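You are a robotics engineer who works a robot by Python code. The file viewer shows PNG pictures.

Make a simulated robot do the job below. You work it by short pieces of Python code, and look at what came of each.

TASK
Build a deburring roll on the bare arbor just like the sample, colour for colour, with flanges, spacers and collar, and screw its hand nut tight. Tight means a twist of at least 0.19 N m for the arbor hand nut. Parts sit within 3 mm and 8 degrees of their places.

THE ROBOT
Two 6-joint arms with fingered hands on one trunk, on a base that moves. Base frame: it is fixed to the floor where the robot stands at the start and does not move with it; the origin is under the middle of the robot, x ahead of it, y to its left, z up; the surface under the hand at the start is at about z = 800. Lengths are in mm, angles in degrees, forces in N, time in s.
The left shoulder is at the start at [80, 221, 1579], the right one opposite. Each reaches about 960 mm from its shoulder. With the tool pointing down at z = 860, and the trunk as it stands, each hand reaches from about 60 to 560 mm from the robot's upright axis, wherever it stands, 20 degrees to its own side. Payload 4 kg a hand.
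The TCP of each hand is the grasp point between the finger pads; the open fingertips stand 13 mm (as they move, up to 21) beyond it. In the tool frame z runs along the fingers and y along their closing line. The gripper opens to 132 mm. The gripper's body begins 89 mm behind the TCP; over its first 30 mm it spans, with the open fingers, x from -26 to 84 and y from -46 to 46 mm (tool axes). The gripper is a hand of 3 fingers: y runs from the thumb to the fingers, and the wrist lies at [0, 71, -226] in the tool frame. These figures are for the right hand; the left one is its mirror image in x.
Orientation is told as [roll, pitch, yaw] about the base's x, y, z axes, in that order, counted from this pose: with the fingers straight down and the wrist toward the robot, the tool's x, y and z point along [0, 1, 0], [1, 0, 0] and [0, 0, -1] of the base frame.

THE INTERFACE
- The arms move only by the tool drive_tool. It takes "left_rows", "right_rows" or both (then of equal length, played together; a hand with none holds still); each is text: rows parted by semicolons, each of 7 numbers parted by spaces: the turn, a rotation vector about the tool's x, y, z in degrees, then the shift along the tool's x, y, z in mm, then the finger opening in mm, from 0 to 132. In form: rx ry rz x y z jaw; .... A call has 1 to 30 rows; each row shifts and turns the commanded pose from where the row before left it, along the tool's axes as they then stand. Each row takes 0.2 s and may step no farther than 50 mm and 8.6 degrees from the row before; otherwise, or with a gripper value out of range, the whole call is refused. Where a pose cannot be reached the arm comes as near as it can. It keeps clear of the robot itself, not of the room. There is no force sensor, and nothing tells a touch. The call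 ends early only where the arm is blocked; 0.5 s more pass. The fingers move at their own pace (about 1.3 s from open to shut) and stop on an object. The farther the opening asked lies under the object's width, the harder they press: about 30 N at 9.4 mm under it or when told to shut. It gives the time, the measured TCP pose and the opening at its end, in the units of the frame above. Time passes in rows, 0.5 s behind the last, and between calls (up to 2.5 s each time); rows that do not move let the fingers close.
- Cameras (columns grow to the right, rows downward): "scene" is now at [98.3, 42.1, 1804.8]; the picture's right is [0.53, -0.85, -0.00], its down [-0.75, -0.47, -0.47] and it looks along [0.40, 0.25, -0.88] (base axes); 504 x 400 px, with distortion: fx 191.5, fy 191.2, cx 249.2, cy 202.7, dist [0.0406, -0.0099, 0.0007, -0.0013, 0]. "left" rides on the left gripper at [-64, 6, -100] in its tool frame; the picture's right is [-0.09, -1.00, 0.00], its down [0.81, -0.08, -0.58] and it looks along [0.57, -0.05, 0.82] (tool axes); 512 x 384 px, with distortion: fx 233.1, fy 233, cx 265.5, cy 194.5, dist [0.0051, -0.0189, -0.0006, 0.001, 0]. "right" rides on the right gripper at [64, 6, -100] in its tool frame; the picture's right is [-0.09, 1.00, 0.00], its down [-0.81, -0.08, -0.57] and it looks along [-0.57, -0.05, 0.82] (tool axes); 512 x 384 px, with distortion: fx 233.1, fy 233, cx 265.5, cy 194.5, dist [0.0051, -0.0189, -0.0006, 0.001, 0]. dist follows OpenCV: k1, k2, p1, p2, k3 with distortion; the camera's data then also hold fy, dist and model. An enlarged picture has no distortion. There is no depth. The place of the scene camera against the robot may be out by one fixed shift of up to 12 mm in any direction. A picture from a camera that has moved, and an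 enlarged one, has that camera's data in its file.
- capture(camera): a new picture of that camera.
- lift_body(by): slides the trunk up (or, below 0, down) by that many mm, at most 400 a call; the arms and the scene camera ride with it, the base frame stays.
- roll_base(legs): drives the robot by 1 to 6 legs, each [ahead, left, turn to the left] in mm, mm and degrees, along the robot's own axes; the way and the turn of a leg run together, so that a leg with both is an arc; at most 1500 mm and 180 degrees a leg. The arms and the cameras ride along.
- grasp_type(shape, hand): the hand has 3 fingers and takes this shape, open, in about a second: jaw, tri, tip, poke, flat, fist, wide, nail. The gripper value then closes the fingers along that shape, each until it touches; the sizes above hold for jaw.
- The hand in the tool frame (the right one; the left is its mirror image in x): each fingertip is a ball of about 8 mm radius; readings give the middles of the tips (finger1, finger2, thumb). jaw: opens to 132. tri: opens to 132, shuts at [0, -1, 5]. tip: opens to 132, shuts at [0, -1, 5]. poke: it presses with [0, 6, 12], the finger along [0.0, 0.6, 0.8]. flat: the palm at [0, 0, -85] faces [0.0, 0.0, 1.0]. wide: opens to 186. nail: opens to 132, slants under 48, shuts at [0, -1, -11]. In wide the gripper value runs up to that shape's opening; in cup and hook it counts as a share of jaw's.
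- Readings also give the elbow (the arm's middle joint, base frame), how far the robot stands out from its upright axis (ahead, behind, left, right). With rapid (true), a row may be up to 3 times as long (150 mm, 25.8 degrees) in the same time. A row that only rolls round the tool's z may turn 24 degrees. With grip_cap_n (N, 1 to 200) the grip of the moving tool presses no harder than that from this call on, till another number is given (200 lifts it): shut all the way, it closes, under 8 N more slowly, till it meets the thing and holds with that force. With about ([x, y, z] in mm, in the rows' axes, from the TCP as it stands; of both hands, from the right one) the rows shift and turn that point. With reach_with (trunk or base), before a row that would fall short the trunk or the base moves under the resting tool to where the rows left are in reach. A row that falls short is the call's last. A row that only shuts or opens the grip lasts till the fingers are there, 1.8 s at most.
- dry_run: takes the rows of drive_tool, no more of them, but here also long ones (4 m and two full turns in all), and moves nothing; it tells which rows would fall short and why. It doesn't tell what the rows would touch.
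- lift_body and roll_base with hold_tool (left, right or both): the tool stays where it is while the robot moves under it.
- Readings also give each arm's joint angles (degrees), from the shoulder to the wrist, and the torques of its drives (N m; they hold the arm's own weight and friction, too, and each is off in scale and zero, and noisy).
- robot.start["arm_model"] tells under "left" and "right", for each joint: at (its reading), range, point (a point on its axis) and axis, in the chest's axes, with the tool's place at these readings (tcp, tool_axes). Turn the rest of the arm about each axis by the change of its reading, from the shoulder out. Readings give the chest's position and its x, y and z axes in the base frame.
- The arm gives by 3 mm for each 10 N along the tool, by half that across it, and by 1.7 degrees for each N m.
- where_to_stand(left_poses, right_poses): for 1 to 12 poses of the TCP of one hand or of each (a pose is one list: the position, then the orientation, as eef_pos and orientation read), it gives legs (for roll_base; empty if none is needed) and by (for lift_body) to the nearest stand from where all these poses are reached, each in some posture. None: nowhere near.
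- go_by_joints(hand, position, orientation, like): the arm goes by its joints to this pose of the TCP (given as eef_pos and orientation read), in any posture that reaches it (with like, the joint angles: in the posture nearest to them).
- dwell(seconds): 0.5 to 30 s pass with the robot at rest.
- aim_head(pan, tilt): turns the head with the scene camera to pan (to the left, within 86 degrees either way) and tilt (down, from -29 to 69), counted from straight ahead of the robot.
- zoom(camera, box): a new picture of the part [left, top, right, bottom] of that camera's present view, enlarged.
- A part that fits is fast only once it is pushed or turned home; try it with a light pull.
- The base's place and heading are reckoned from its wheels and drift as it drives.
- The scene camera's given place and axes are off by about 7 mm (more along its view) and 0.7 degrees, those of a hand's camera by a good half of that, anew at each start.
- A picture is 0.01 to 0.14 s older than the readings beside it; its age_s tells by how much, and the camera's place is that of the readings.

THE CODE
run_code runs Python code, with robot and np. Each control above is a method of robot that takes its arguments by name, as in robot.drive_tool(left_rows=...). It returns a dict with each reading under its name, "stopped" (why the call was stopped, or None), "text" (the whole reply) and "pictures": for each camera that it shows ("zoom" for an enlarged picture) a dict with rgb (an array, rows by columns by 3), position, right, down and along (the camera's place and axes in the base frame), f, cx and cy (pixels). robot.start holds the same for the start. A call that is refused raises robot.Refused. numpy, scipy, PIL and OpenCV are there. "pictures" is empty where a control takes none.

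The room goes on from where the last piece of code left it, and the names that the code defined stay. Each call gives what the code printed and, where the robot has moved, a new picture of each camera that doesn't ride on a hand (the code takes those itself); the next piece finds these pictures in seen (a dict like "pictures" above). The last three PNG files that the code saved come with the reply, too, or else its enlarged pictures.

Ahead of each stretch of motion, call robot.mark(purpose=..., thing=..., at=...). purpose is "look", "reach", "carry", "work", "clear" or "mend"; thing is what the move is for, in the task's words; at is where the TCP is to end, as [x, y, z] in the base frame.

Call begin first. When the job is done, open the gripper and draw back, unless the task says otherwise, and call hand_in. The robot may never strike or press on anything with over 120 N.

Request:
begin()

```text
The code runs in /workdir/runs/start0.
t: 0.0
left_eef_pos: [441.8, 594.1, 985.8]
left_orientation: [0.0, 0.1, 0.0]
left_gripper_width: 132.2
left_shape: jaw
left_fingertips: [[-12.4, 73.9, 4.4], [11.3, 73.8, 5.8], [-0.4, -75.7, 4.4]]
left_joint angles: [40.8, 31.9, 0.0, 53.3, -27.5, -114.7, -45.8]
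left_joint torques: [-0.32, 18.72, 0.7, 6.72, -0.35, -0.34, 0.01]
left_elbow: [254.6, 370.8, 1282.4]
right_eef_pos: [567.2, 8.3, 987.1]
right_orientation: [0.0, 0.1, -0.1]
right_gripper_width: 131.8
right_shape: jaw
right_fingertips: [[11.6, 73.9, 4.6], [-11.0, 74.0, 5.1], [-0.2, -75.3, 4.2]]
right_joint angles: [-22.3, 40.2, 0.0, 38.7, 15.7, -115.8, 24.4]
right_joint torques: [-0.64, 25.75, -1.69, 3.64, 0.25, -0.27, 0.0]
right_elbow: [330.4, -117.8, 1314.4]
trunk travel left (down, up): [-831.0, 9.0]
robot x, y, heading: [-1.2, 1.1, -0.1]
stands out: [703.0, 290.0, 650.0, 312.0]
chest position: [4.2, 3.1, 1578.2]
chest axes: [[1.0, 0.0, -0.003], [0.0, 1.0, -0.0017], [0.003, 0.0017, 1.0]]
head pan, tilt: [31.9, 61.9]
at 0 s; pictures: scene
```

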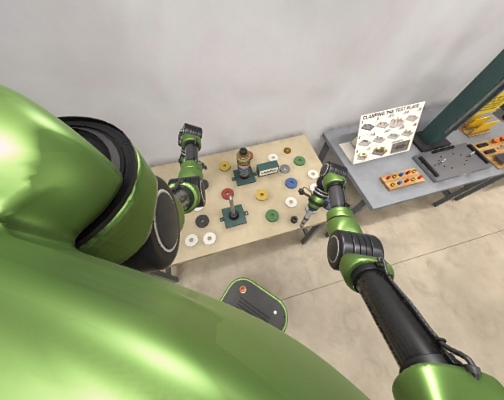

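```python
from PIL import Image
import json
print(robot.start.keys())
print({k:v for k,v in robot.start['pictures']['scene'].items() if k!='rgb'})
def save(p,name,scale=1):
    im=Image.fromarray(p['rgb'])
    if scale!=1: im=im.resize((int(im.width*scale),int(im.height*scale)),Image.LANCZOS)
    im.save(name)
def meta(p): return {k:v for k,v in p.items() if k!='rgb'}
z=robot.zoom(camera='scene',box=[170,130,330,260])
print(z.keys()); print(meta(z['pictures']['zoom']), z['pictures']['zoom']['rgb'].shape)
Z0=z['pictures']['zoom']; save(Z0,'z0.png',2)
L0=robot.capture(camera='left')['pictures']['left']; save(L0,'l0.png',2)
R0=robot.capture(camera='right')['pictures']['right']; save(R0,'r0.png',2)
print(meta(L0),meta(R0))
print(robot.start['arm_model'])
```

```text
dict_keys(['stopped', 'text', 't', 'left_eef_pos', 'left_orientation', 'left_gripper_width', 'left_shape', 'left_fingertips', 'left_joint angles', 'left_joint torques', 'left_elbow', 'right_eef_pos', 'right_orientation', 'right_gripper_width', 'right_shape', 'right_fingertips', 'right_joint angles', 'right_joint torques', 'right_elbow', 'trunk travel left (down, up)', 'robot x, y, heading', 'stands out', 'chest position', 'chest axes', 'head pan, tilt', 'pictures', 'arm_model'])
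{'position': array([  98.3,   42.1, 1804.8]), 'right': array([ 5.286e-01, -8.489e-01, -2.000e-04]), 'down': array([-0.75  , -0.4669, -0.4685]), 'along': array([ 0.3976,  0.2478, -0.8834]), 'f': 191.5, 'cx': 249.2, 'cy': 202.7, 'fy': 191.2, 'dist': array([ 0.0406, -0.0099,  0.0007, -0.0013,  0.    ]), 'model': 'radial', 'age_s': 0.026}
dict_keys(['stopped', 'text', '3.05 times; it has an f, cx and cy of its own', 'pictures'])
{'position': array([  98.3,   42.1, 1804.8]), 'right': array([ 5.286e-01, -8.489e-01, -2.000e-04]), 'down': array([-0.75  , -0.4669, -0.4685]), 'along': array([ 0.3976,  0.2478, -0.8834]), 'f': 584.4, 'cx': 249.1, 'cy': 221.0, 'age_s': 0.026} (396, 504, 3)
{'position': array([ 447.9,  528.6, 1086.1]), 'right': array([-0.9955, -0.0942,  0.003 ]), 'down': array([-0.0754,  0.8148,  0.5747]), 'along': array([-0.0566,  0.5719, -0.8183]), 'f': 233.1, 'cx': 265.5, 'cy': 194.5, 'fy': 233.0, 'dist': array([ 0.0051, -0.0189, -0.0006,  0.001 ,  0.    ]), 'model': 'radial', 'age_s': 0.026} {'position': array([ 572.6,   73.2, 1086.1]), 'right': array([ 0.9957, -0.0926, -0.0012]), 'down': array([-0.075 , -0.8143,  0.5756]), 'along': array([-0.0542, -0.573 , -0.8178]), 'f': 233.1, 'cx': 265.5, 'cy': 194.5, 'fy': 233.0, 'dist': array([ 0.0051, -0.0189, -0.0006,  0.001 ,  0.    ]), 'model': 'radial', 'age_s': 0.025}
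{'left': {'at': [40.83, 31.88, 0.0, 53.27, -27.51, -114.75, -45.8], 'range': [[-107.0, 107.0], [-66.0, 124.0], [0.0, 0.0], [2.0, 147.0], [-164.0, 164.0], [-115.0, 115.0], [-172.0, 172.0]], 'point': [[74.9, 218.1, 104.3], [75.2, 218.2, 0.7], [120.5, 257.2, -94.6], [250.4, 369.3, -296.9], [330.6, 438.6, -343.6], [506.0, 590.1, -362.4], [461.3, 590.2, -416.3]], 'axis': [[-0.003, -0.0017, 1.0], [0.6538, -0.7566, 0.0007], [0.0, 0.0, 0.0], [0.6538, -0.7566, 0.0007], [-0.7542, -0.6516, 0.0811], [0.5518, -0.6959, -0.4597], [0.639, -0.0014, 0.7692]], 'slides': [False, False, False, False, False, False, False], 'tcp': [436.4, 590.6, -588.4], 'tool_axes': [[-0.0005, 1.0, 0.0022], [1.0, 0.0005, 0.0049], [0.0049, 0.0022, -1.0]]}, 'right': {'at': [-22.3, 40.24, 0.0, 38.66, 15.7, -115.75, 24.4], 'range': [[-107.0, 107.0], [-66.0, 124.0], [0.0, 0.0], [2.0, 147.0], [-164.0, 164.0], [-115.0, 115.0], [-172.0, 172.0]], 'point': [[74.9, -223.6, 103.6], [75.2, -223.4, 0.0], [142.7, -195.7, -85.6], [327.0, -120.1, -260.8], [419.7, -82.0, -318.8], [631.0, 4.6, -362.8], [586.3, 4.7, -416.6]], 'axis': [[0.003, 0.0017, -1.0], [0.3794, -0.9252, -0.0004], [0.0, 0.0, 0.0], [0.3794, -0.9252, -0.0004], [0.9085, 0.3726, -0.1892], [0.3179, -0.91, -0.266], [-0.6391, 0.0016, -0.7691]], 'slides': [False, False, False, False, False, False, False], 'tcp': [561.4, 5.1, -588.7], 'tool_axes': [[-0.0001, 1.0, 0.0022], [1.0, 0.0001, 0.0048], [0.0048, 0.0022, -1.0]]}}
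at 0 s; pictures: z0.png, l0.png, r0.png
```

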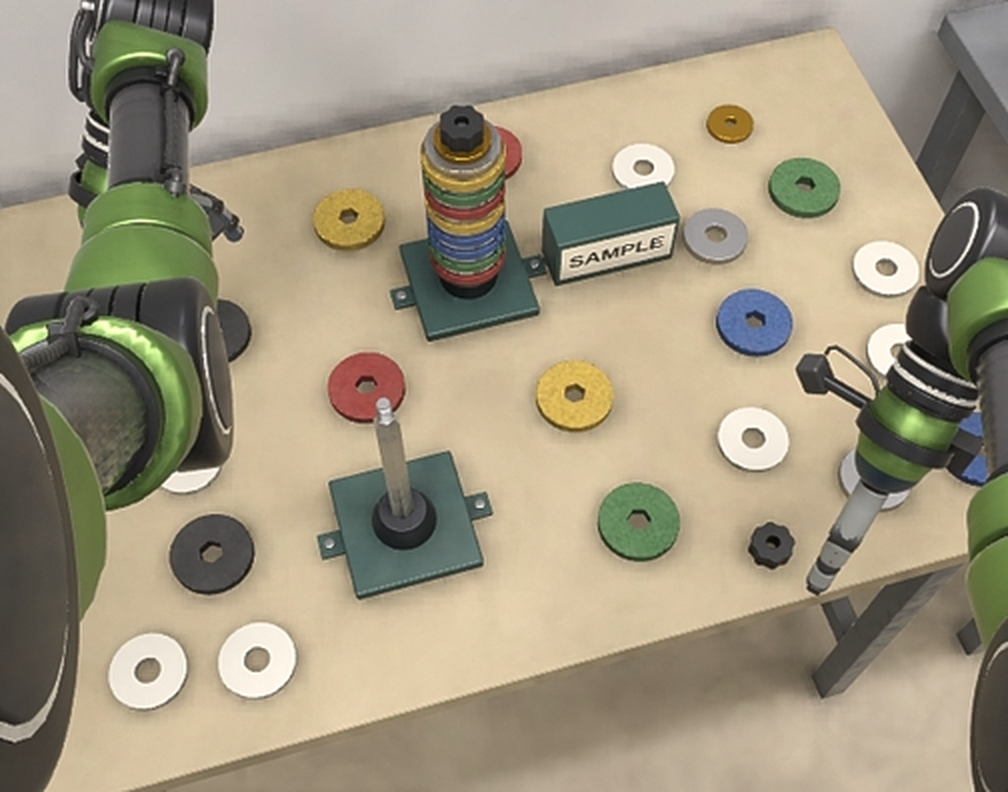

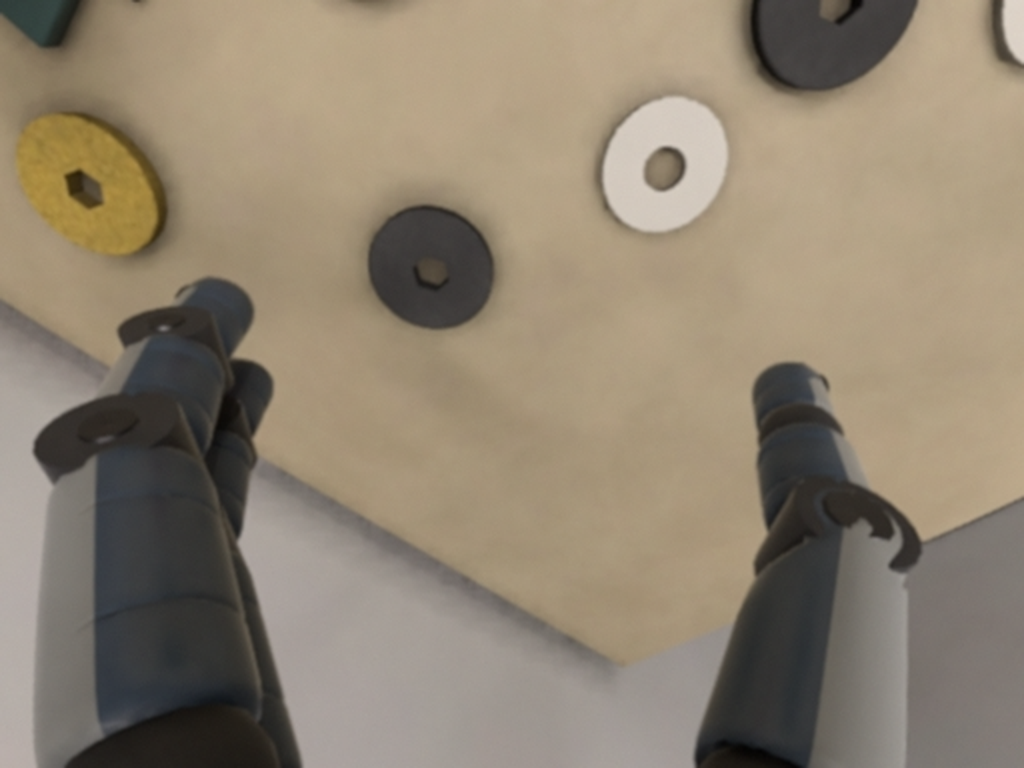

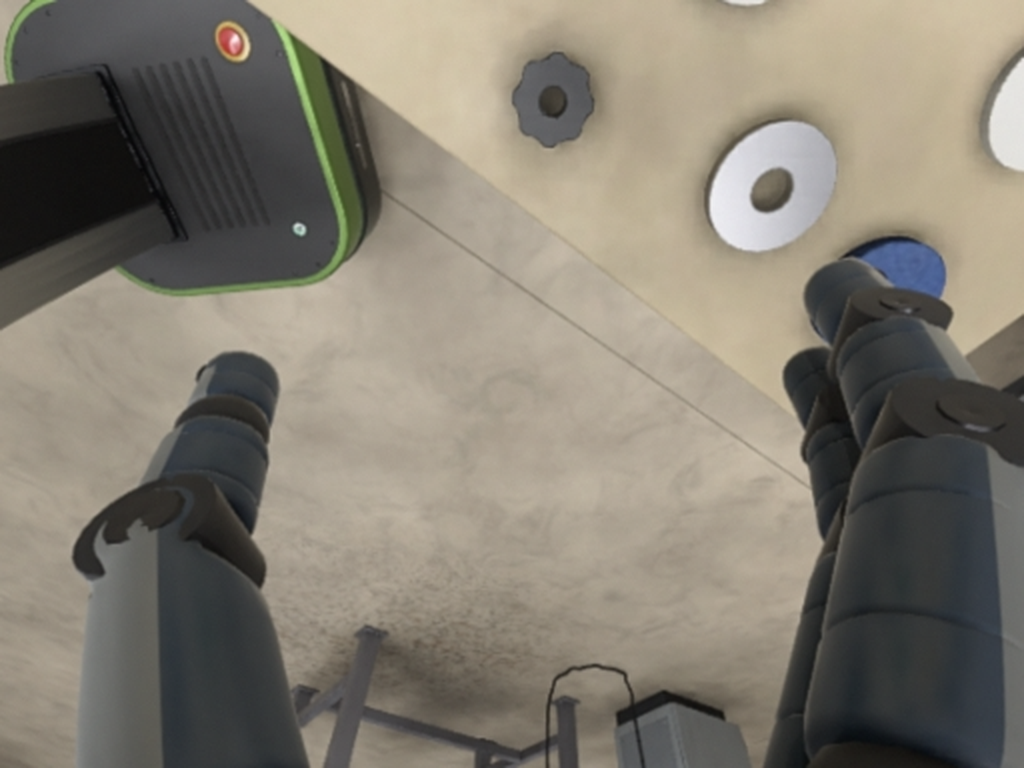

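```python
Z1=robot.zoom(camera='scene',box=[218,142,268,188])['pictures']['zoom']; save(Z1,'z1.png',2.5)
Z2=robot.zoom(camera='scene',box=[210,188,260,232])['pictures']['zoom']; save(Z2,'z2.png',2.5)
print(meta(Z1),Z1['rgb'].shape,meta(Z2))
```

```text
{'position': array([  98.3,   42.1, 1804.8]), 'right': array([ 5.286e-01, -8.489e-01, -2.000e-04]), 'down': array([-0.75  , -0.4669, -0.4685]), 'along': array([ 0.3976,  0.2478, -0.8834]), 'f': 1649.5, 'cx': 305.2, 'cy': 522.0, 'age_s': 0.026} (396, 504, 3) {'position': array([  98.3,   42.1, 1804.8]), 'right': array([ 5.286e-01, -8.489e-01, -2.000e-04]), 'down': array([-0.75  , -0.4669, -0.4685]), 'along': array([ 0.3976,  0.2478, -0.8834]), 'f': 1721.3, 'cx': 379.3, 'cy': 132.0, 'age_s': 0.026}
at 0 s; pictures: z1.png, z2.png
```

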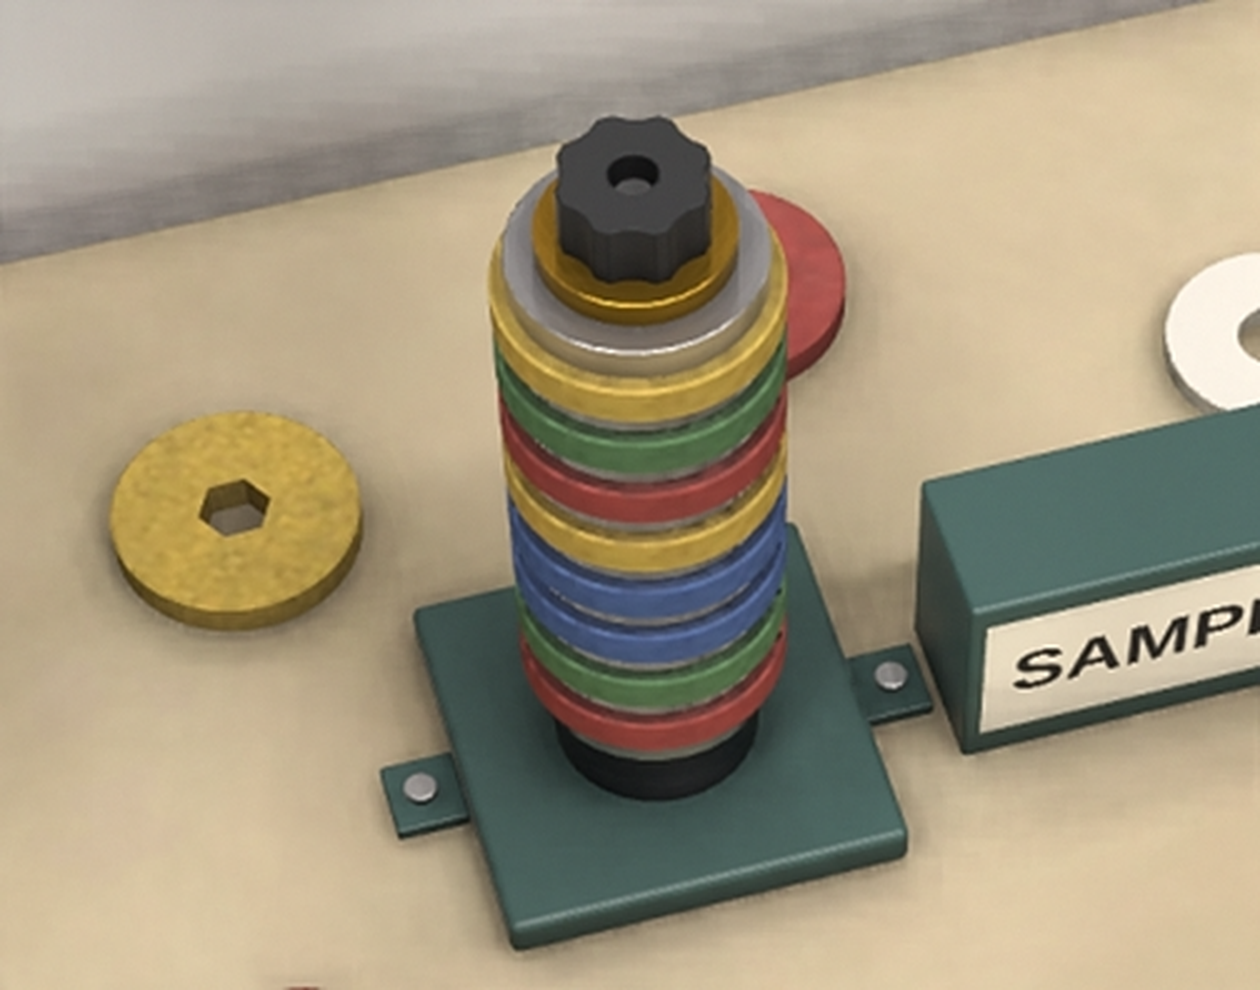

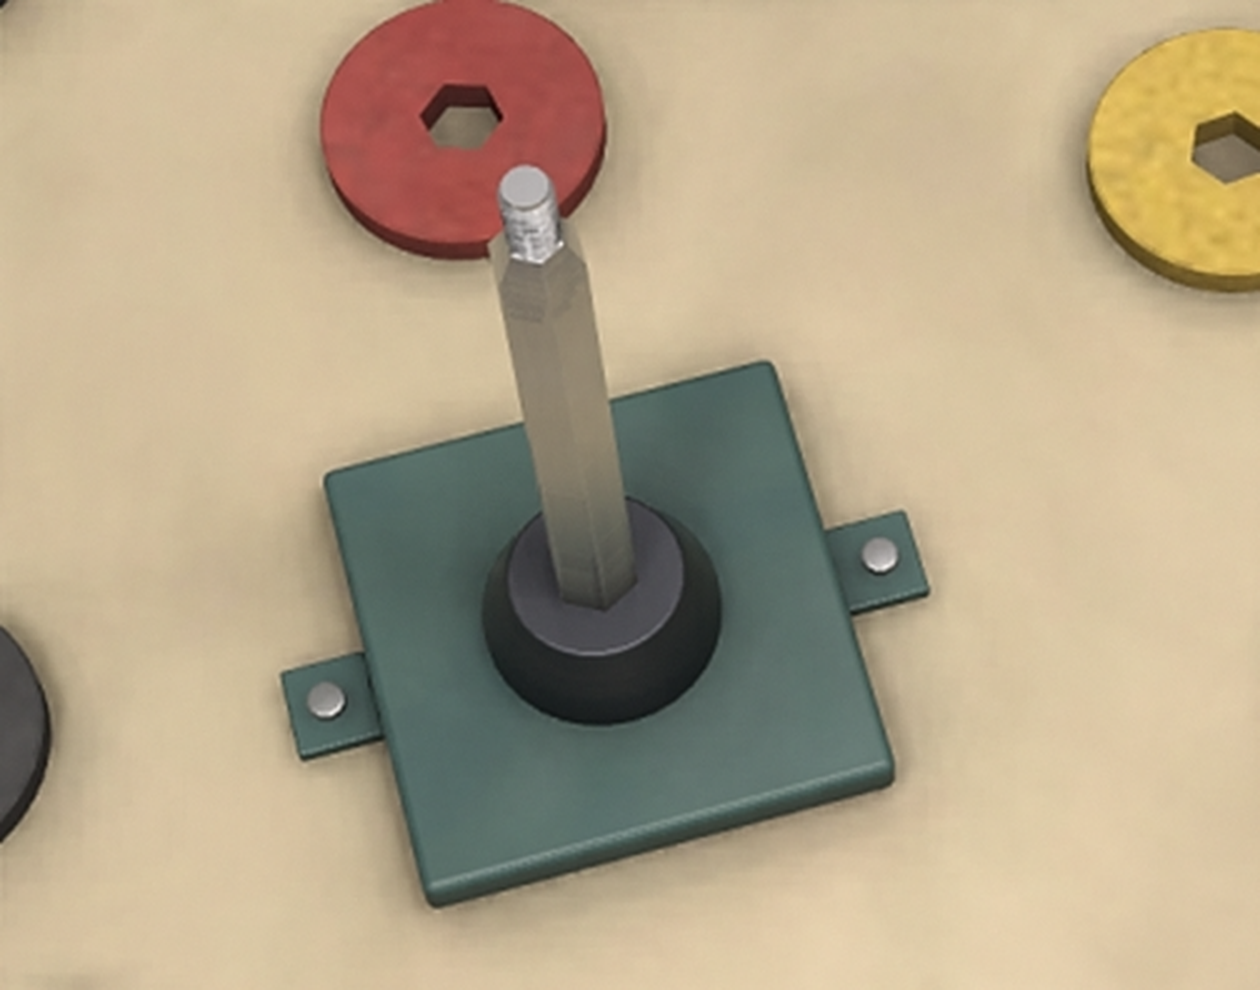

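```python
Z3=robot.zoom(camera='scene',box=[232,156,258,182])['pictures']['zoom']; save(Z3,'z3.png',2.5)
Z4=robot.zoom(camera='scene',box=[255,135,335,200])['pictures']['zoom']; save(Z4,'z4.png',2.5)
Z5=robot.zoom(camera='scene',box=[255,175,335,240])['pictures']['zoom']; save(Z5,'z5.png',2.5)
```

```text
at 0 s; pictures: z3.png, z4.png, z5.png
```

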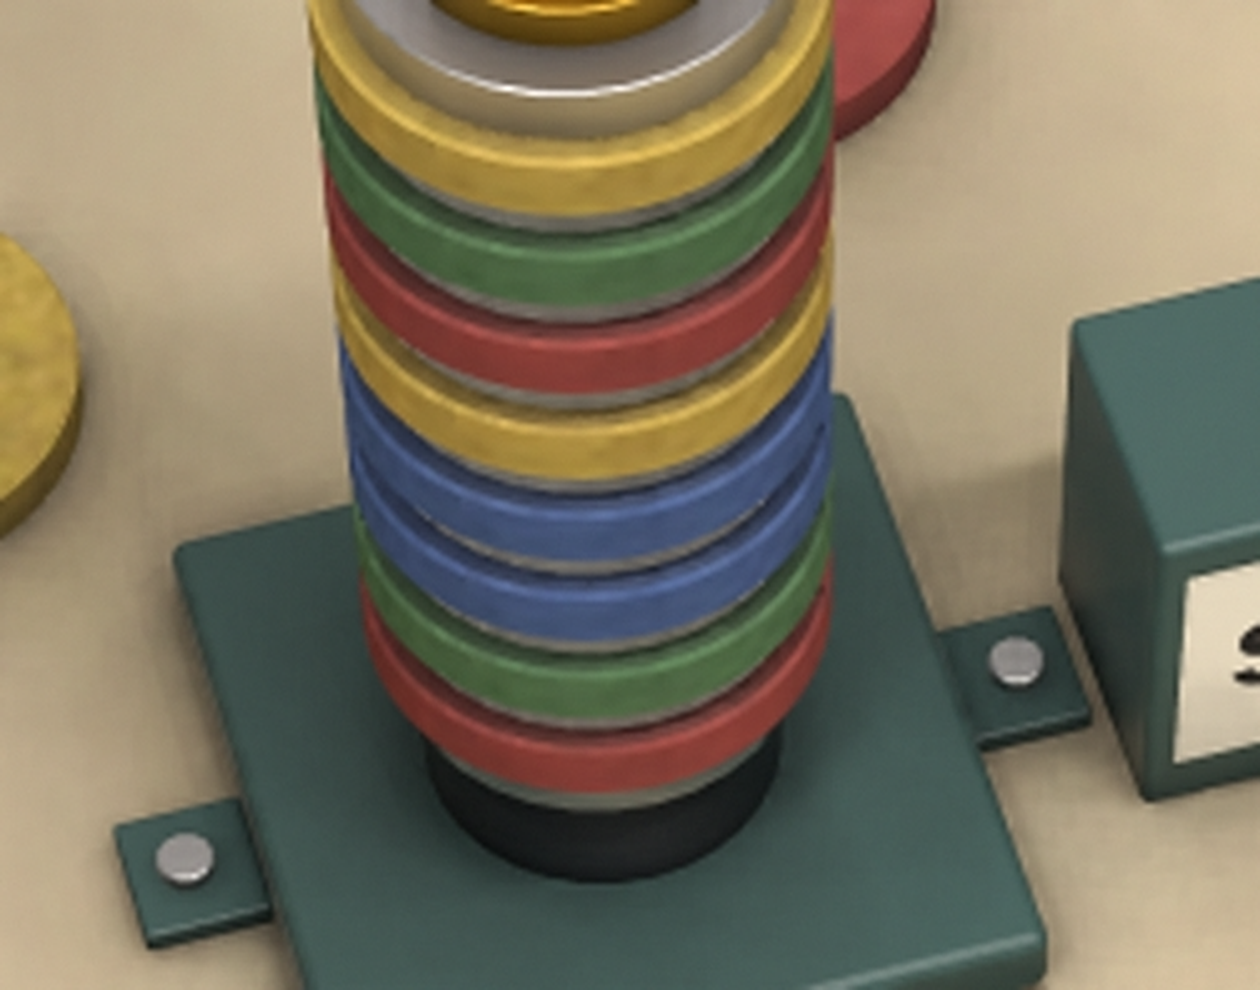

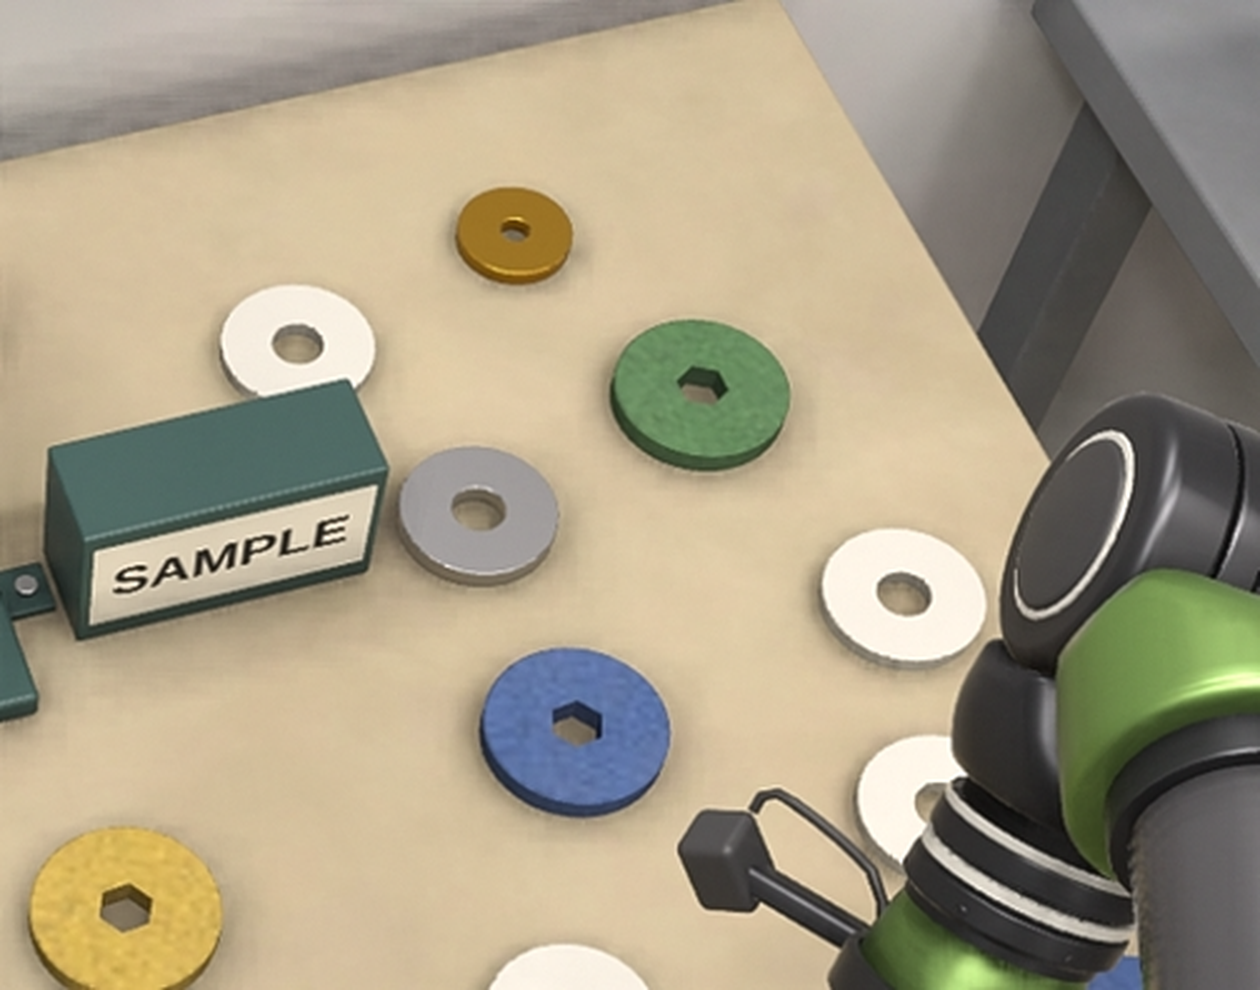

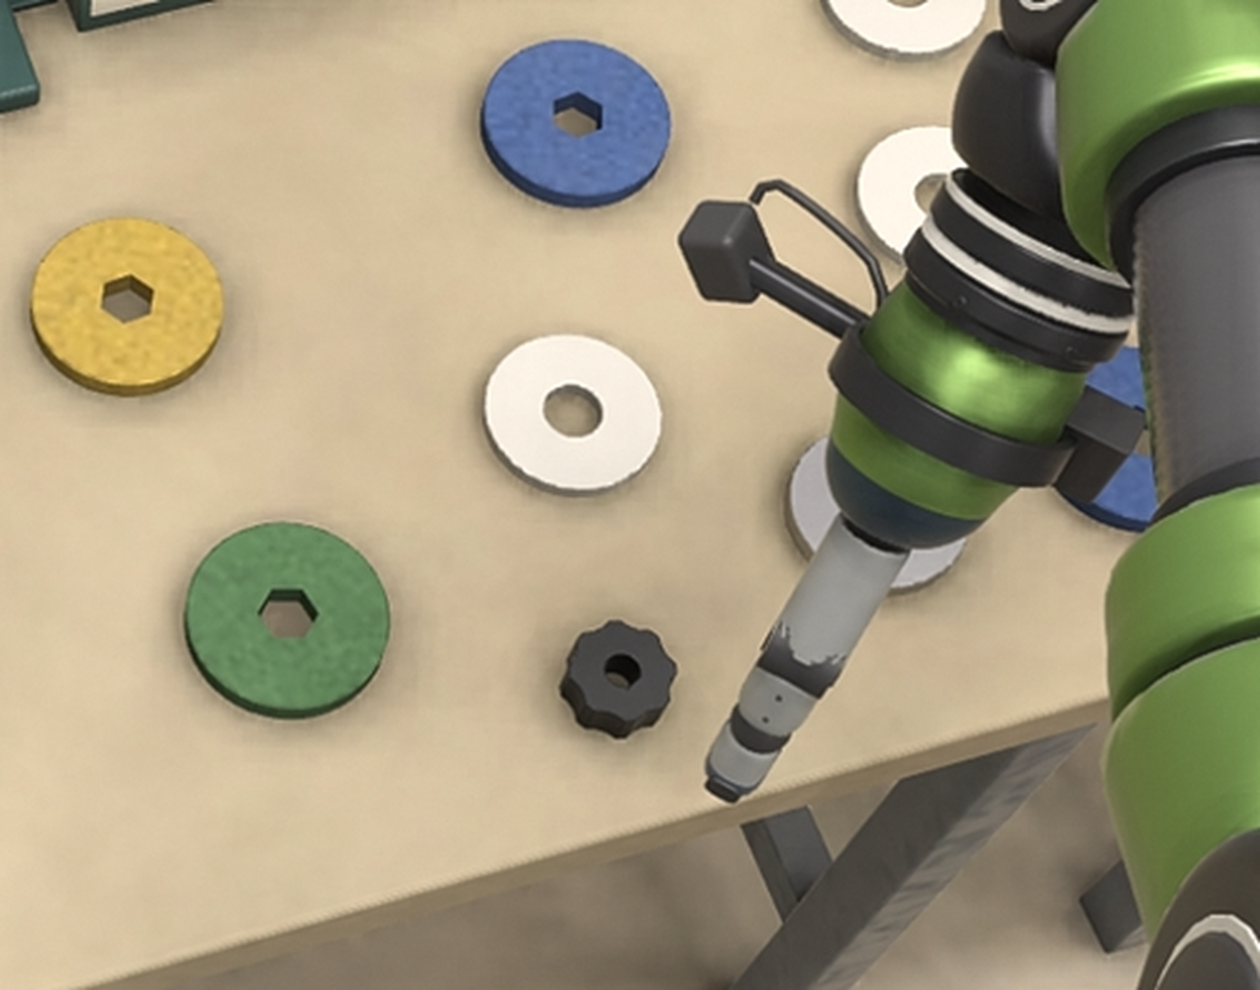

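```python
import cv2
from scipy.spatial.transform import Rotation as Rot
from scipy.optimize import least_squares
np.set_printoptions(precision=2,suppress=True,linewidth=160)
def camR(p):
    R=np.array([p['right'],p['down'],p['along']],float)
    u,s,vt=np.linalg.svd(R); return u@vt
def K(p): return np.array([[p['f'],0,p['cx']],[0,p.get('fy',p['f']),p['cy']],[0,0,1.]])
def D(p): return np.array(p.get('dist',np.zeros(5)),float)
def proj(p,X):
    X=np.asarray(X,float).reshape(-1,3); c=(X-np.array(p['position']))@camR(p).T
    x=c[:,0]/c[:,2]; y=c[:,1]/c[:,2]; k1,k2,p1,p2,k3=D(p); r2=x*x+y*y
    rad=1+k1*r2+k2*r2*r2+k3*r2**3
    xd=x*rad+2*p1*x*y+p2*(r2+2*x*x); yd=y*rad+p1*(r2+2*y*y)+2*p2*x*y
    return np.c_[p['f']*xd+p['cx'],p.get('fy',p['f'])*yd+p['cy']]
def rays(p,uv):
    uv=np.asarray(uv,float).reshape(-1,1,2)
    n=cv2.undistortPointsIter(uv,K(p),D(p),None,None,(3,50,1e-9)).reshape(-1,2)
    d=np.c_[n,np.ones(len(n))]@camR(p); return d/np.linalg.norm(d,axis=1,keepdims=True)
def onz(p,uv,z):
    d=rays(p,uv); o=np.array(p['position']); return o+d*((z-o[2])/d[:,2])[:,None]
def tri(obs):
    A=np.zeros((3,3)); b=np.zeros(3)
    L=[]
    for p,uv in obs:
        d=rays(p,uv)[0]; M=np.eye(3)-np.outer(d,d); A+=M; b+=M@np.array(p['position']); L.append((M,np.array(p['position'])))
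    X=np.linalg.solve(A,b); return X,[np.linalg.norm(M@(X-o)) for M,o in L]
def topview(p,cx,cy,z,half,res):
    # image up = +x, image left = +y
    n=int(2*half/res); g=(np.arange(n)-(n-1)/2)*res
    U,V=np.meshgrid(g,g); X=np.stack([cx-V,cy-U,np.full_like(U,z)],-1)
    uv=proj(p,X).astype(np.float32).reshape(n,n,2)
    return cv2.remap(p['rgb'],uv[...,0],uv[...,1],cv2.INTER_CUBIC)
def sc(uv,s): return (np.array(uv,float)+0.5)/s-0.5
print('nut',tri([(Z5,sc([622,669],2.5)),(R0,sc([553,101],2))]))
print('yellow',tri([(Z1,sc([235,506],2.5)),(L0,sc([84,188],2))]))
pts={'yellowA':(348,215),'redA':(366,385),'yellowB':(574,393),'greenA':(638,519),'greenB':(804,184),'blueA':(754,320),'sp1':(753,437),'sp2':(886,267),'sp3':(643,166),'sp4':(257,659),'sp5':(148,670),'blk1':(211,552),'flA':(715,233),'collar':(730,121),'nut':(772,541),'redB':(487,152),'base':(405,520)}
for k,v in pts.items(): print(k,onz(Z0,sc(v,2),808)[0])
print('table corners',onz(Z0,sc([[835,30],[0,208],[120,790],[980,550]],2),800))
print('R0: flange, blue, sp',onz(R0,sc([[771,189],[880,290],[1040,110]],2),806))
print('L0: blk,sp,blk',onz(L0,sc([[431,272],[664,168],[840,5],[622,665]],2),806))
Image.fromarray(topview(Z0,520,330,805,480,0.8)).save('top.png')
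```

```text
nut (array([581.27,  54.28, 830.59]), [np.float64(2.9980641357763047), np.float64(2.99806413577631)])
yellow (array([701.32, 609.49, 799.98]), [np.float64(0.47416753207648593), np.float64(0.4741675320764683)])
yellowA [696.51 605.95 808.  ]
redA [532.18 467.46 808.  ]
yellowB [633.2  287.82 808.  ]
greenA [547.03 168.67 808.  ]
greenB [994.99 207.4  808.  ]
blueA [805.14 175.09 808.  ]
sp1 [682.1  115.97 808.  ]
sp2 [938.46  86.99 808.  ]
sp3 [924.36 369.09 808.  ]
sp4 [251.78 388.2  808.  ]
sp5 [193.45 463.11 808.  ]
blk1 [310.32 486.07 808.  ]
flA [883.59 259.53 808.  ]
collar [1034.2   317.18  808.  ]
nut [592.94  52.86 808.  ]
redB [850.42 526.   808.  ]
base [431.3  352.64 808.  ]
table corners [[1237.75  277.62  800.  ]
 [ 508.88  937.82  800.  ]
 [ 101.61  419.42  800.  ]
 [ 690.69 -114.8   800.  ]]
R0: flange, blue, sp [[701.13   2.14 806.  ]
 [782.94 -66.12 806.  ]
 [839.78  32.97 806.  ]]
L0: blk,sp,blk [[ 499.36  641.03  806.  ]
 [ 370.01  569.29  806.  ]
 [ 305.    490.9   806.  ]
 [ 275.22 1136.5   806.  ]]
at 0 s; pictures: top.png
```

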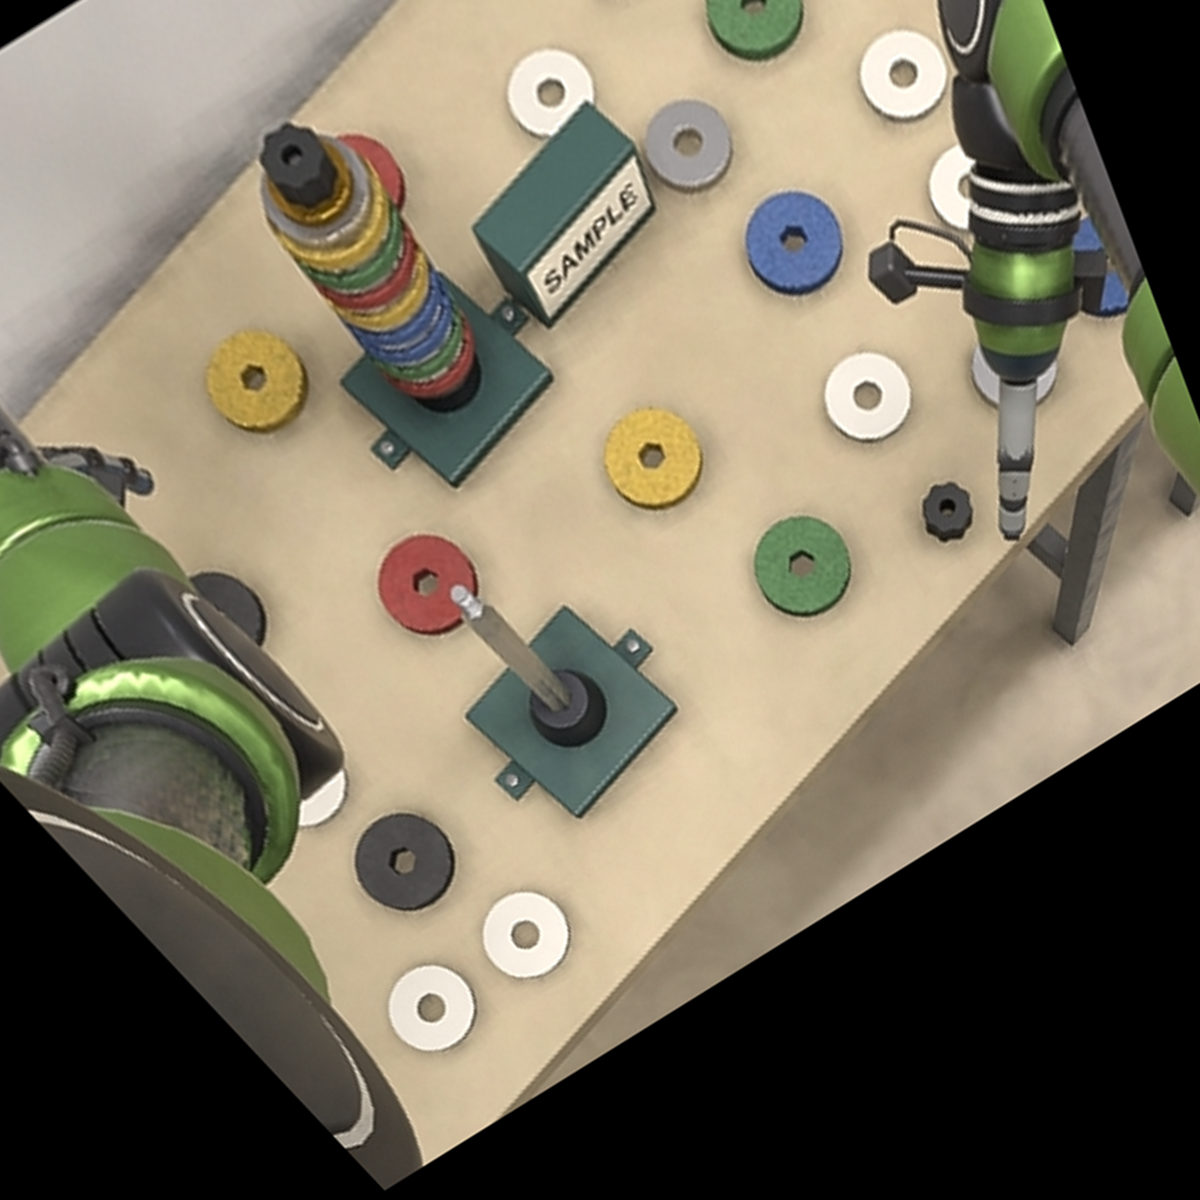

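```python
Z6=robot.zoom(camera='scene',box=[130,190,350,365])['pictures']['zoom']; save(Z6,'z6.png',2.5)
Z7=robot.zoom(camera='scene',box=[130,130,250,290])['pictures']['zoom']; save(Z7,'z7.png',2.5)
Z8=robot.zoom(camera='right',box=[0,0,256,192])['pictures']['zoom']; save(Z8,'z8.png',2)
```

```text
at 0 s; pictures: z6.png, z7.png, z8.png
```

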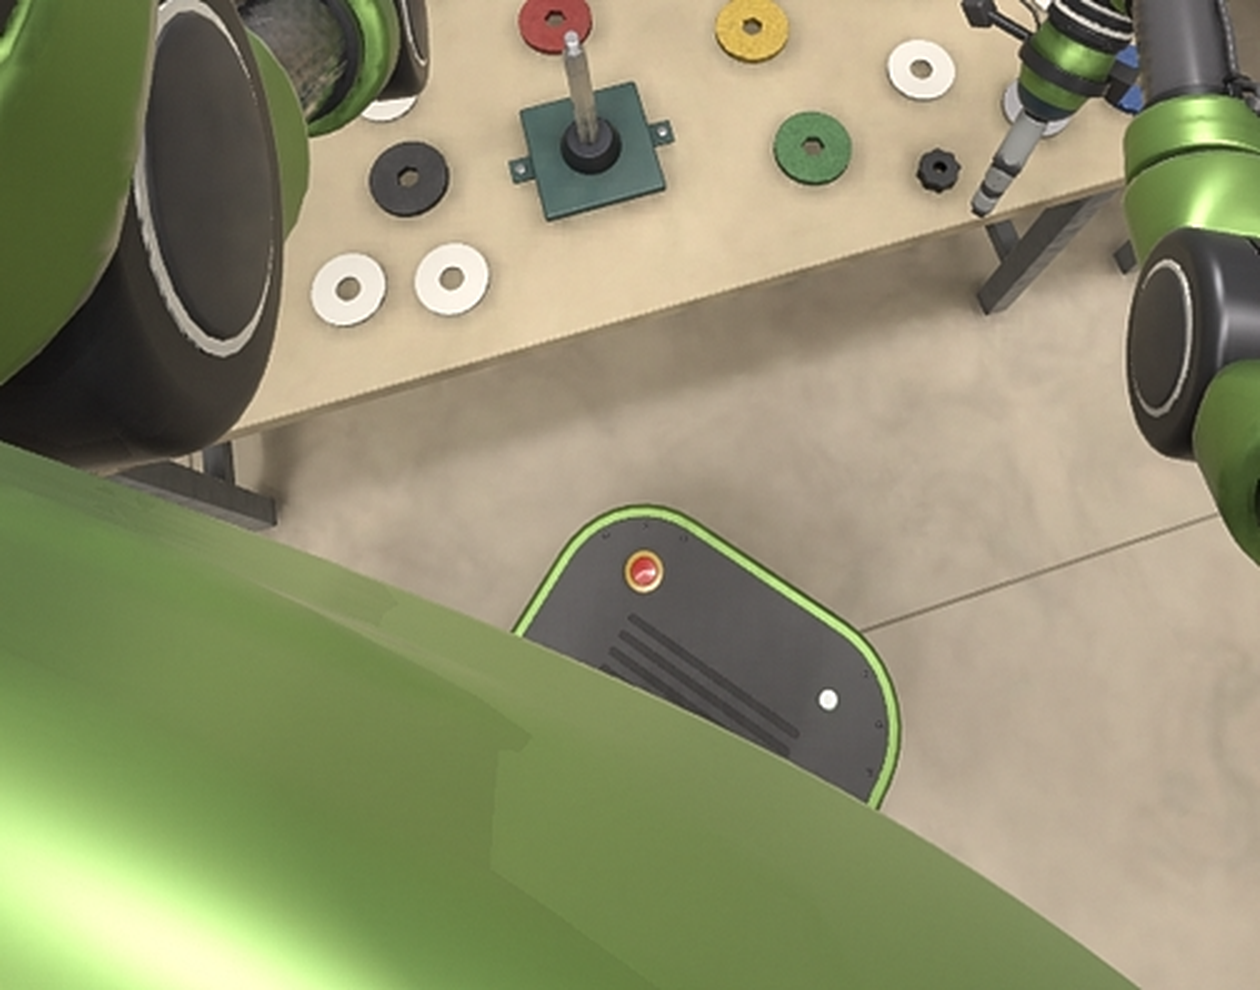

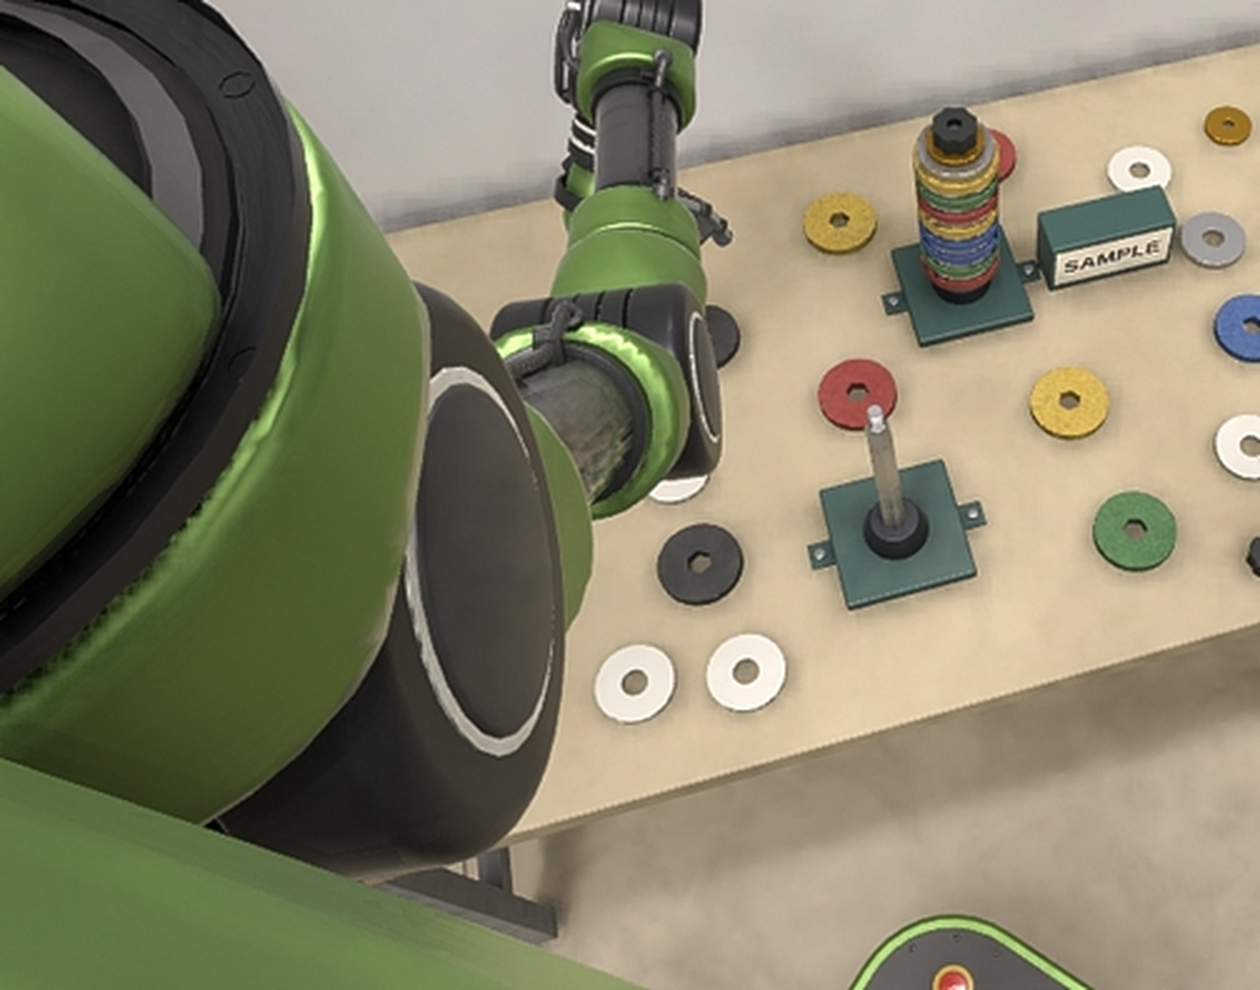

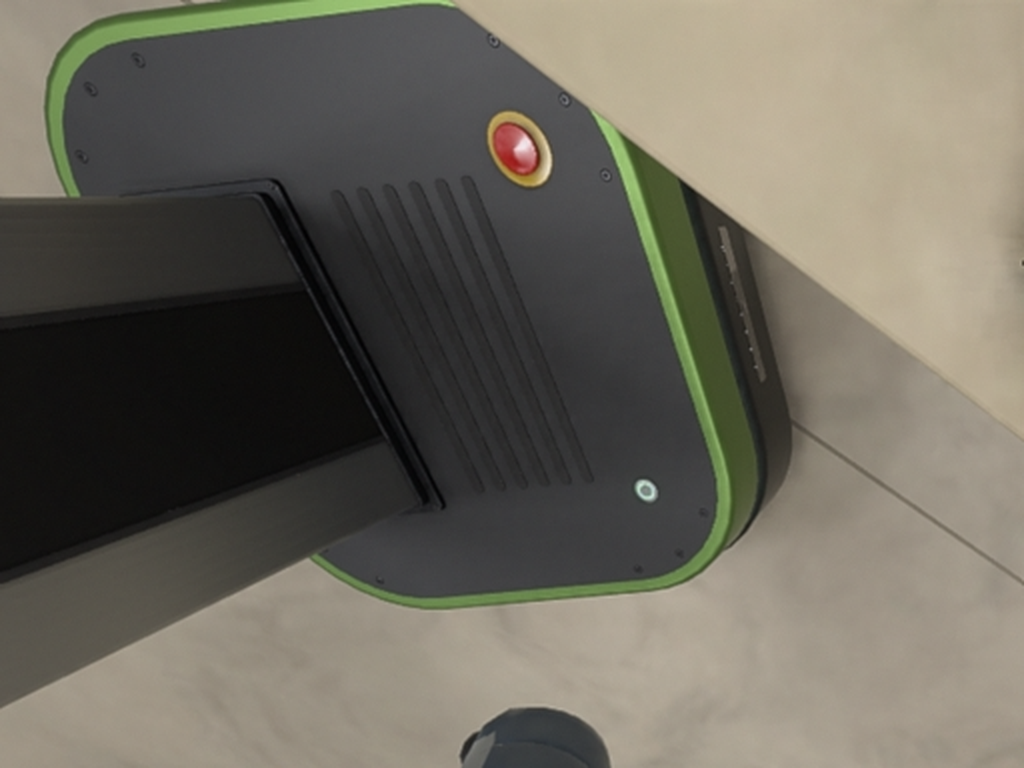

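```python
TH=np.radians(47.8); eu=np.array([np.cos(TH),np.sin(TH),0]); ev=np.array([-np.sin(TH),np.cos(TH),0])
def uvz(X): X=np.asarray(X).reshape(-1,3); return np.c_[X@eu,X@ev,X[:,2]]
print('estop',tri([(Z6,sc([644,571],2.5)),(Z8,sc([518,149],2))]))
print('lamp',tri([(Z6,sc([828,700],2.5)),(Z8,sc([646,490],2))]))
zb=tri([(Z6,sc([828,700],2.5)),(Z8,sc([646,490],2))])[0][2]
print('base edge',onz(Z6,sc([[780,570],[560,555],[900,740]],2.5),zb))
print('column',onz(Z8,sc([[278,182],[443,508]],2),zb))
print('legs',uvz(onz(Z6,sc([[276,526],[987,313]],2.5),0)))
print('front edge',uvz(onz(Z6,sc([[230,432],[640,315],[1120,175]],2.5),800)))
print('back edge',uvz(onz(Z7,sc([[385,233],[1250,45]],2.5),800)))
AM=robot.start['arm_model']
def rotm(ax,deg): return Rot.from_rotvec(np.array(ax)/np.linalg.norm(ax)*np.radians(deg)).as_matrix()
def fk(hand,q,full=False):
    m=AM[hand]; R=np.eye(3); t=np.zeros(3); P=[]
    for i in range(7):
        P.append(R@np.array(m['point'][i])+t)
        if i==2: continue
        Ri=rotm(m['axis'][i],q[i]-m['at'][i]); p=np.array(m['point'][i])
        t=t+R@(p-Ri@p); R=R@Ri
    out=(R@np.array(m['tcp'])+t, R@np.array(m['tool_axes']).T)
    return out+(np.array(P),) if full else out
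R0T=np.array([[0,1,0],[1,0,0],[0,0,-1.]]).T
def ori2R(o): return Rot.from_euler('xyz',o,degrees=True).as_matrix()@R0T
def R2ori(R): return Rot.from_matrix(R@R0T.T).as_euler('xyz',degrees=True)
print(fk('right',AM['right']['at']))
for q in ([0,0,0,0,0,0,0],[0,0,0,90,0,0,0],[0,90,0,0,0,0,0]):
    print(q,fk('right',q,True))
```

```text
estop (array([157.93, 136.47, 284.18]), [np.float64(2.890540626187251), np.float64(2.8905406261872497)])
lamp (array([ 155.03, -127.21,  276.51]), [np.float64(3.6277603528049465), np.float64(3.6277603528049656)])
base edge [[ 249.93  -11.26  276.51]
 [ 117.28  234.76  276.51]
 [ 164.59 -222.87  276.51]]
column [[ -46.28  137.55  276.51]
 [ -49.64 -122.08  276.51]]
legs [[ 438.43  497.39    0.  ]
 [ 446.98 -671.95    0.  ]]
front edge [[ 375.68  287.66  800.  ]
 [ 377.82  -85.38  800.  ]
 [ 383.54 -574.14  800.  ]]
back edge [[1036.6   356.33  800.  ]
 [1042.54 -625.92  800.  ]]
(array([ 561.4,    5.1, -588.7]), array([[-0.,  1.,  0.],
       [ 1.,  0.,  0.],
       [ 0.,  0., -1.]]))
[0, 0, 0, 0, 0, 0, 0] (array([ 168.84, -221.88, -934.93]), array([[ 0.  ,  0.76,  0.65],
       [ 1.  , -0.  ,  0.  ],
       [ 0.  ,  0.65, -0.76]]), array([[  74.9 , -223.6 ,  103.6 ],
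       [  75.21, -223.4 ,    0.  ],
       [  75.56, -223.23, -112.48],
       [ 114.33, -222.84, -374.91],
       [  76.67, -222.6 , -484.41],
       [  77.37, -222.27, -716.97],
       [  77.57, -222.16, -786.92]]))
[0, 0, 0, 90, 0, 0, 0] (array([ 674.35, -222.92, -320.41]), array([[-0.  , -0.65,  0.76],
       [ 1.  , -0.  , -0.  ],
       [ 0.  ,  0.76,  0.65]]), array([[  74.9 , -223.6 ,  103.6 ],
       [  75.21, -223.4 ,    0.  ],
       [  75.56, -223.23, -112.48],
       [ 114.33, -222.84, -374.91],
       [ 223.83, -222.72, -412.58],
       [ 456.39, -222.8 , -411.87],
       [ 526.34, -222.81, -411.67]]))
[0, 90, 0, 0, 0, 0, 0] (array([1010.14, -223.63,   93.63]), array([[-0.  , -0.65,  0.76],
       [ 1.  , -0.  , -0.  ],
       [ 0.  ,  0.76,  0.65]]), array([[  74.9 , -223.6 ,  103.6 ],
       [  75.21, -223.4 ,    0.  ],
       [ 187.69, -223.42,    0.35],
       [ 450.12, -223.54,   39.12],
       [ 559.62, -223.43,    1.46],
       [ 792.18, -223.5 ,    2.16],
       [ 862.13, -223.51,    2.36]]))
at 0 s; pictures: none, as the robot has not moved
```

```python
def height_on(p,uv,xy):
    d=rays(p,uv)[0]; o=np.array(p['position']); t=((np.array(xy[:2])-o[:2])@d[:2])/(d[:2]@d[:2]); X=o+t*d
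    return X,np.linalg.norm(X[:2]-xy[:2])
b=onz(Z2,sc([[326,699],[879,553]],2.5),806); print('bolts',b,b.mean(0),uvz(b)); AXY=b.mean(0)
c=onz(Z2,sc([[326,474],[770,362],[893,765],[428,889]],2.5),812); print(c,c.mean(0),uvz(c))
for n,uv in dict(cone_base=(602,612),shoulder=(596,574),hex_top=(536,243),stud_top=(526,188)).items(): print(n,height_on(Z2,sc(uv,2.5),AXY))
b=onz(Z1,sc([[420,787],[890,675]],2.5),806); print('bolts',b,b.mean(0),uvz(b)); SXY=b.mean(0)
for n,uv in dict(nut_top=(633,172),collar_top=(636,226),flange_top=(638,250),yellow_top=(638,280)).items(): print(n,height_on(Z1,sc(uv,2.5),SXY))
print('sign',uvz(onz(Z4,sc([[78,638],[368,568]],2.5),800)))
sg=onz(Z4,sc([[78,638]],2.5),800)[0]; print(height_on(Z4,sc([86,541],2.5),sg))
print(uvz(onz(Z4,sc([[50,449],[350,381],[388,467],[86,541]],2.5),850)))
Zr=robot.zoom(camera='scene',box=[218,184,244,206])['pictures']['zoom']
Image.fromarray(topview(Zr,532,467,810,50,0.1)).save('t1.png')
Za=robot.zoom(camera='scene',box=[222,192,248,222])['pictures']['zoom']; save(Za,'za.png',2.5)
Zs=robot.zoom(camera='right',box=[230,10,330,90])['pictures']['zoom']; save(Zs,'zs.png',2)
```

```text
bolts [[376.15 399.81 806.  ]
 [483.76 303.45 806.  ]] [429.95 351.63 806.  ] [[ 548.85  -10.1   806.  ]
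 [ 549.75 -154.54  806.  ]]
[[425.31 434.3  812.  ]
 [512.71 355.24 812.  ]
 [434.36 267.96 812.  ]
 [346.78 347.03 812.  ]] [429.79 351.13 812.  ] [[ 607.43  -23.34  812.  ]
 [ 607.56 -141.19  812.  ]
 [ 490.27 -141.79  812.  ]
 [ 490.03  -23.79  812.  ]]
cone_base (array([429.86, 351.73, 814.31]), np.float64(0.14210435205732305))
shoulder (array([429.96, 351.62, 837.11]), np.float64(0.005618391797363828))
hex_top (array([ 429.6 ,  352.01, 1005.43]), np.float64(0.5219479982707366))
stud_top (array([ 429.54,  352.07, 1028.94]), np.float64(0.6017931089895038))
bolts [[640.89 499.16 806.  ]
 [748.56 402.88 806.  ]] [694.72 451.02 806.  ] [[ 800.28 -139.47  806.  ]
 [ 801.28 -283.92  806.  ]]
nut_top (array([ 694.44,  451.43, 1038.48]), np.float64(0.4937929302714418))
collar_top (array([ 694.56,  451.25, 1019.47]), np.float64(0.279183389223018))
flange_top (array([ 694.71,  451.03, 1010.8 ]), np.float64(0.013548422403178608))
yellow_top (array([694.55, 451.28, 999.83]), np.float64(0.31163825405319495))
sign [[ 772.75 -298.66  800.  ]
 [ 773.64 -427.97  800.  ]]
(array([740.49, 371.52, 866.01]), np.float64(0.3688250010388055))
[[ 833.4  -303.06  850.  ]
 [ 833.46 -434.64  850.  ]
 [ 786.24 -434.34  850.  ]
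 [ 784.14 -303.34  850.  ]]
at 0 s; pictures: t1.png, za.png, zs.png
```

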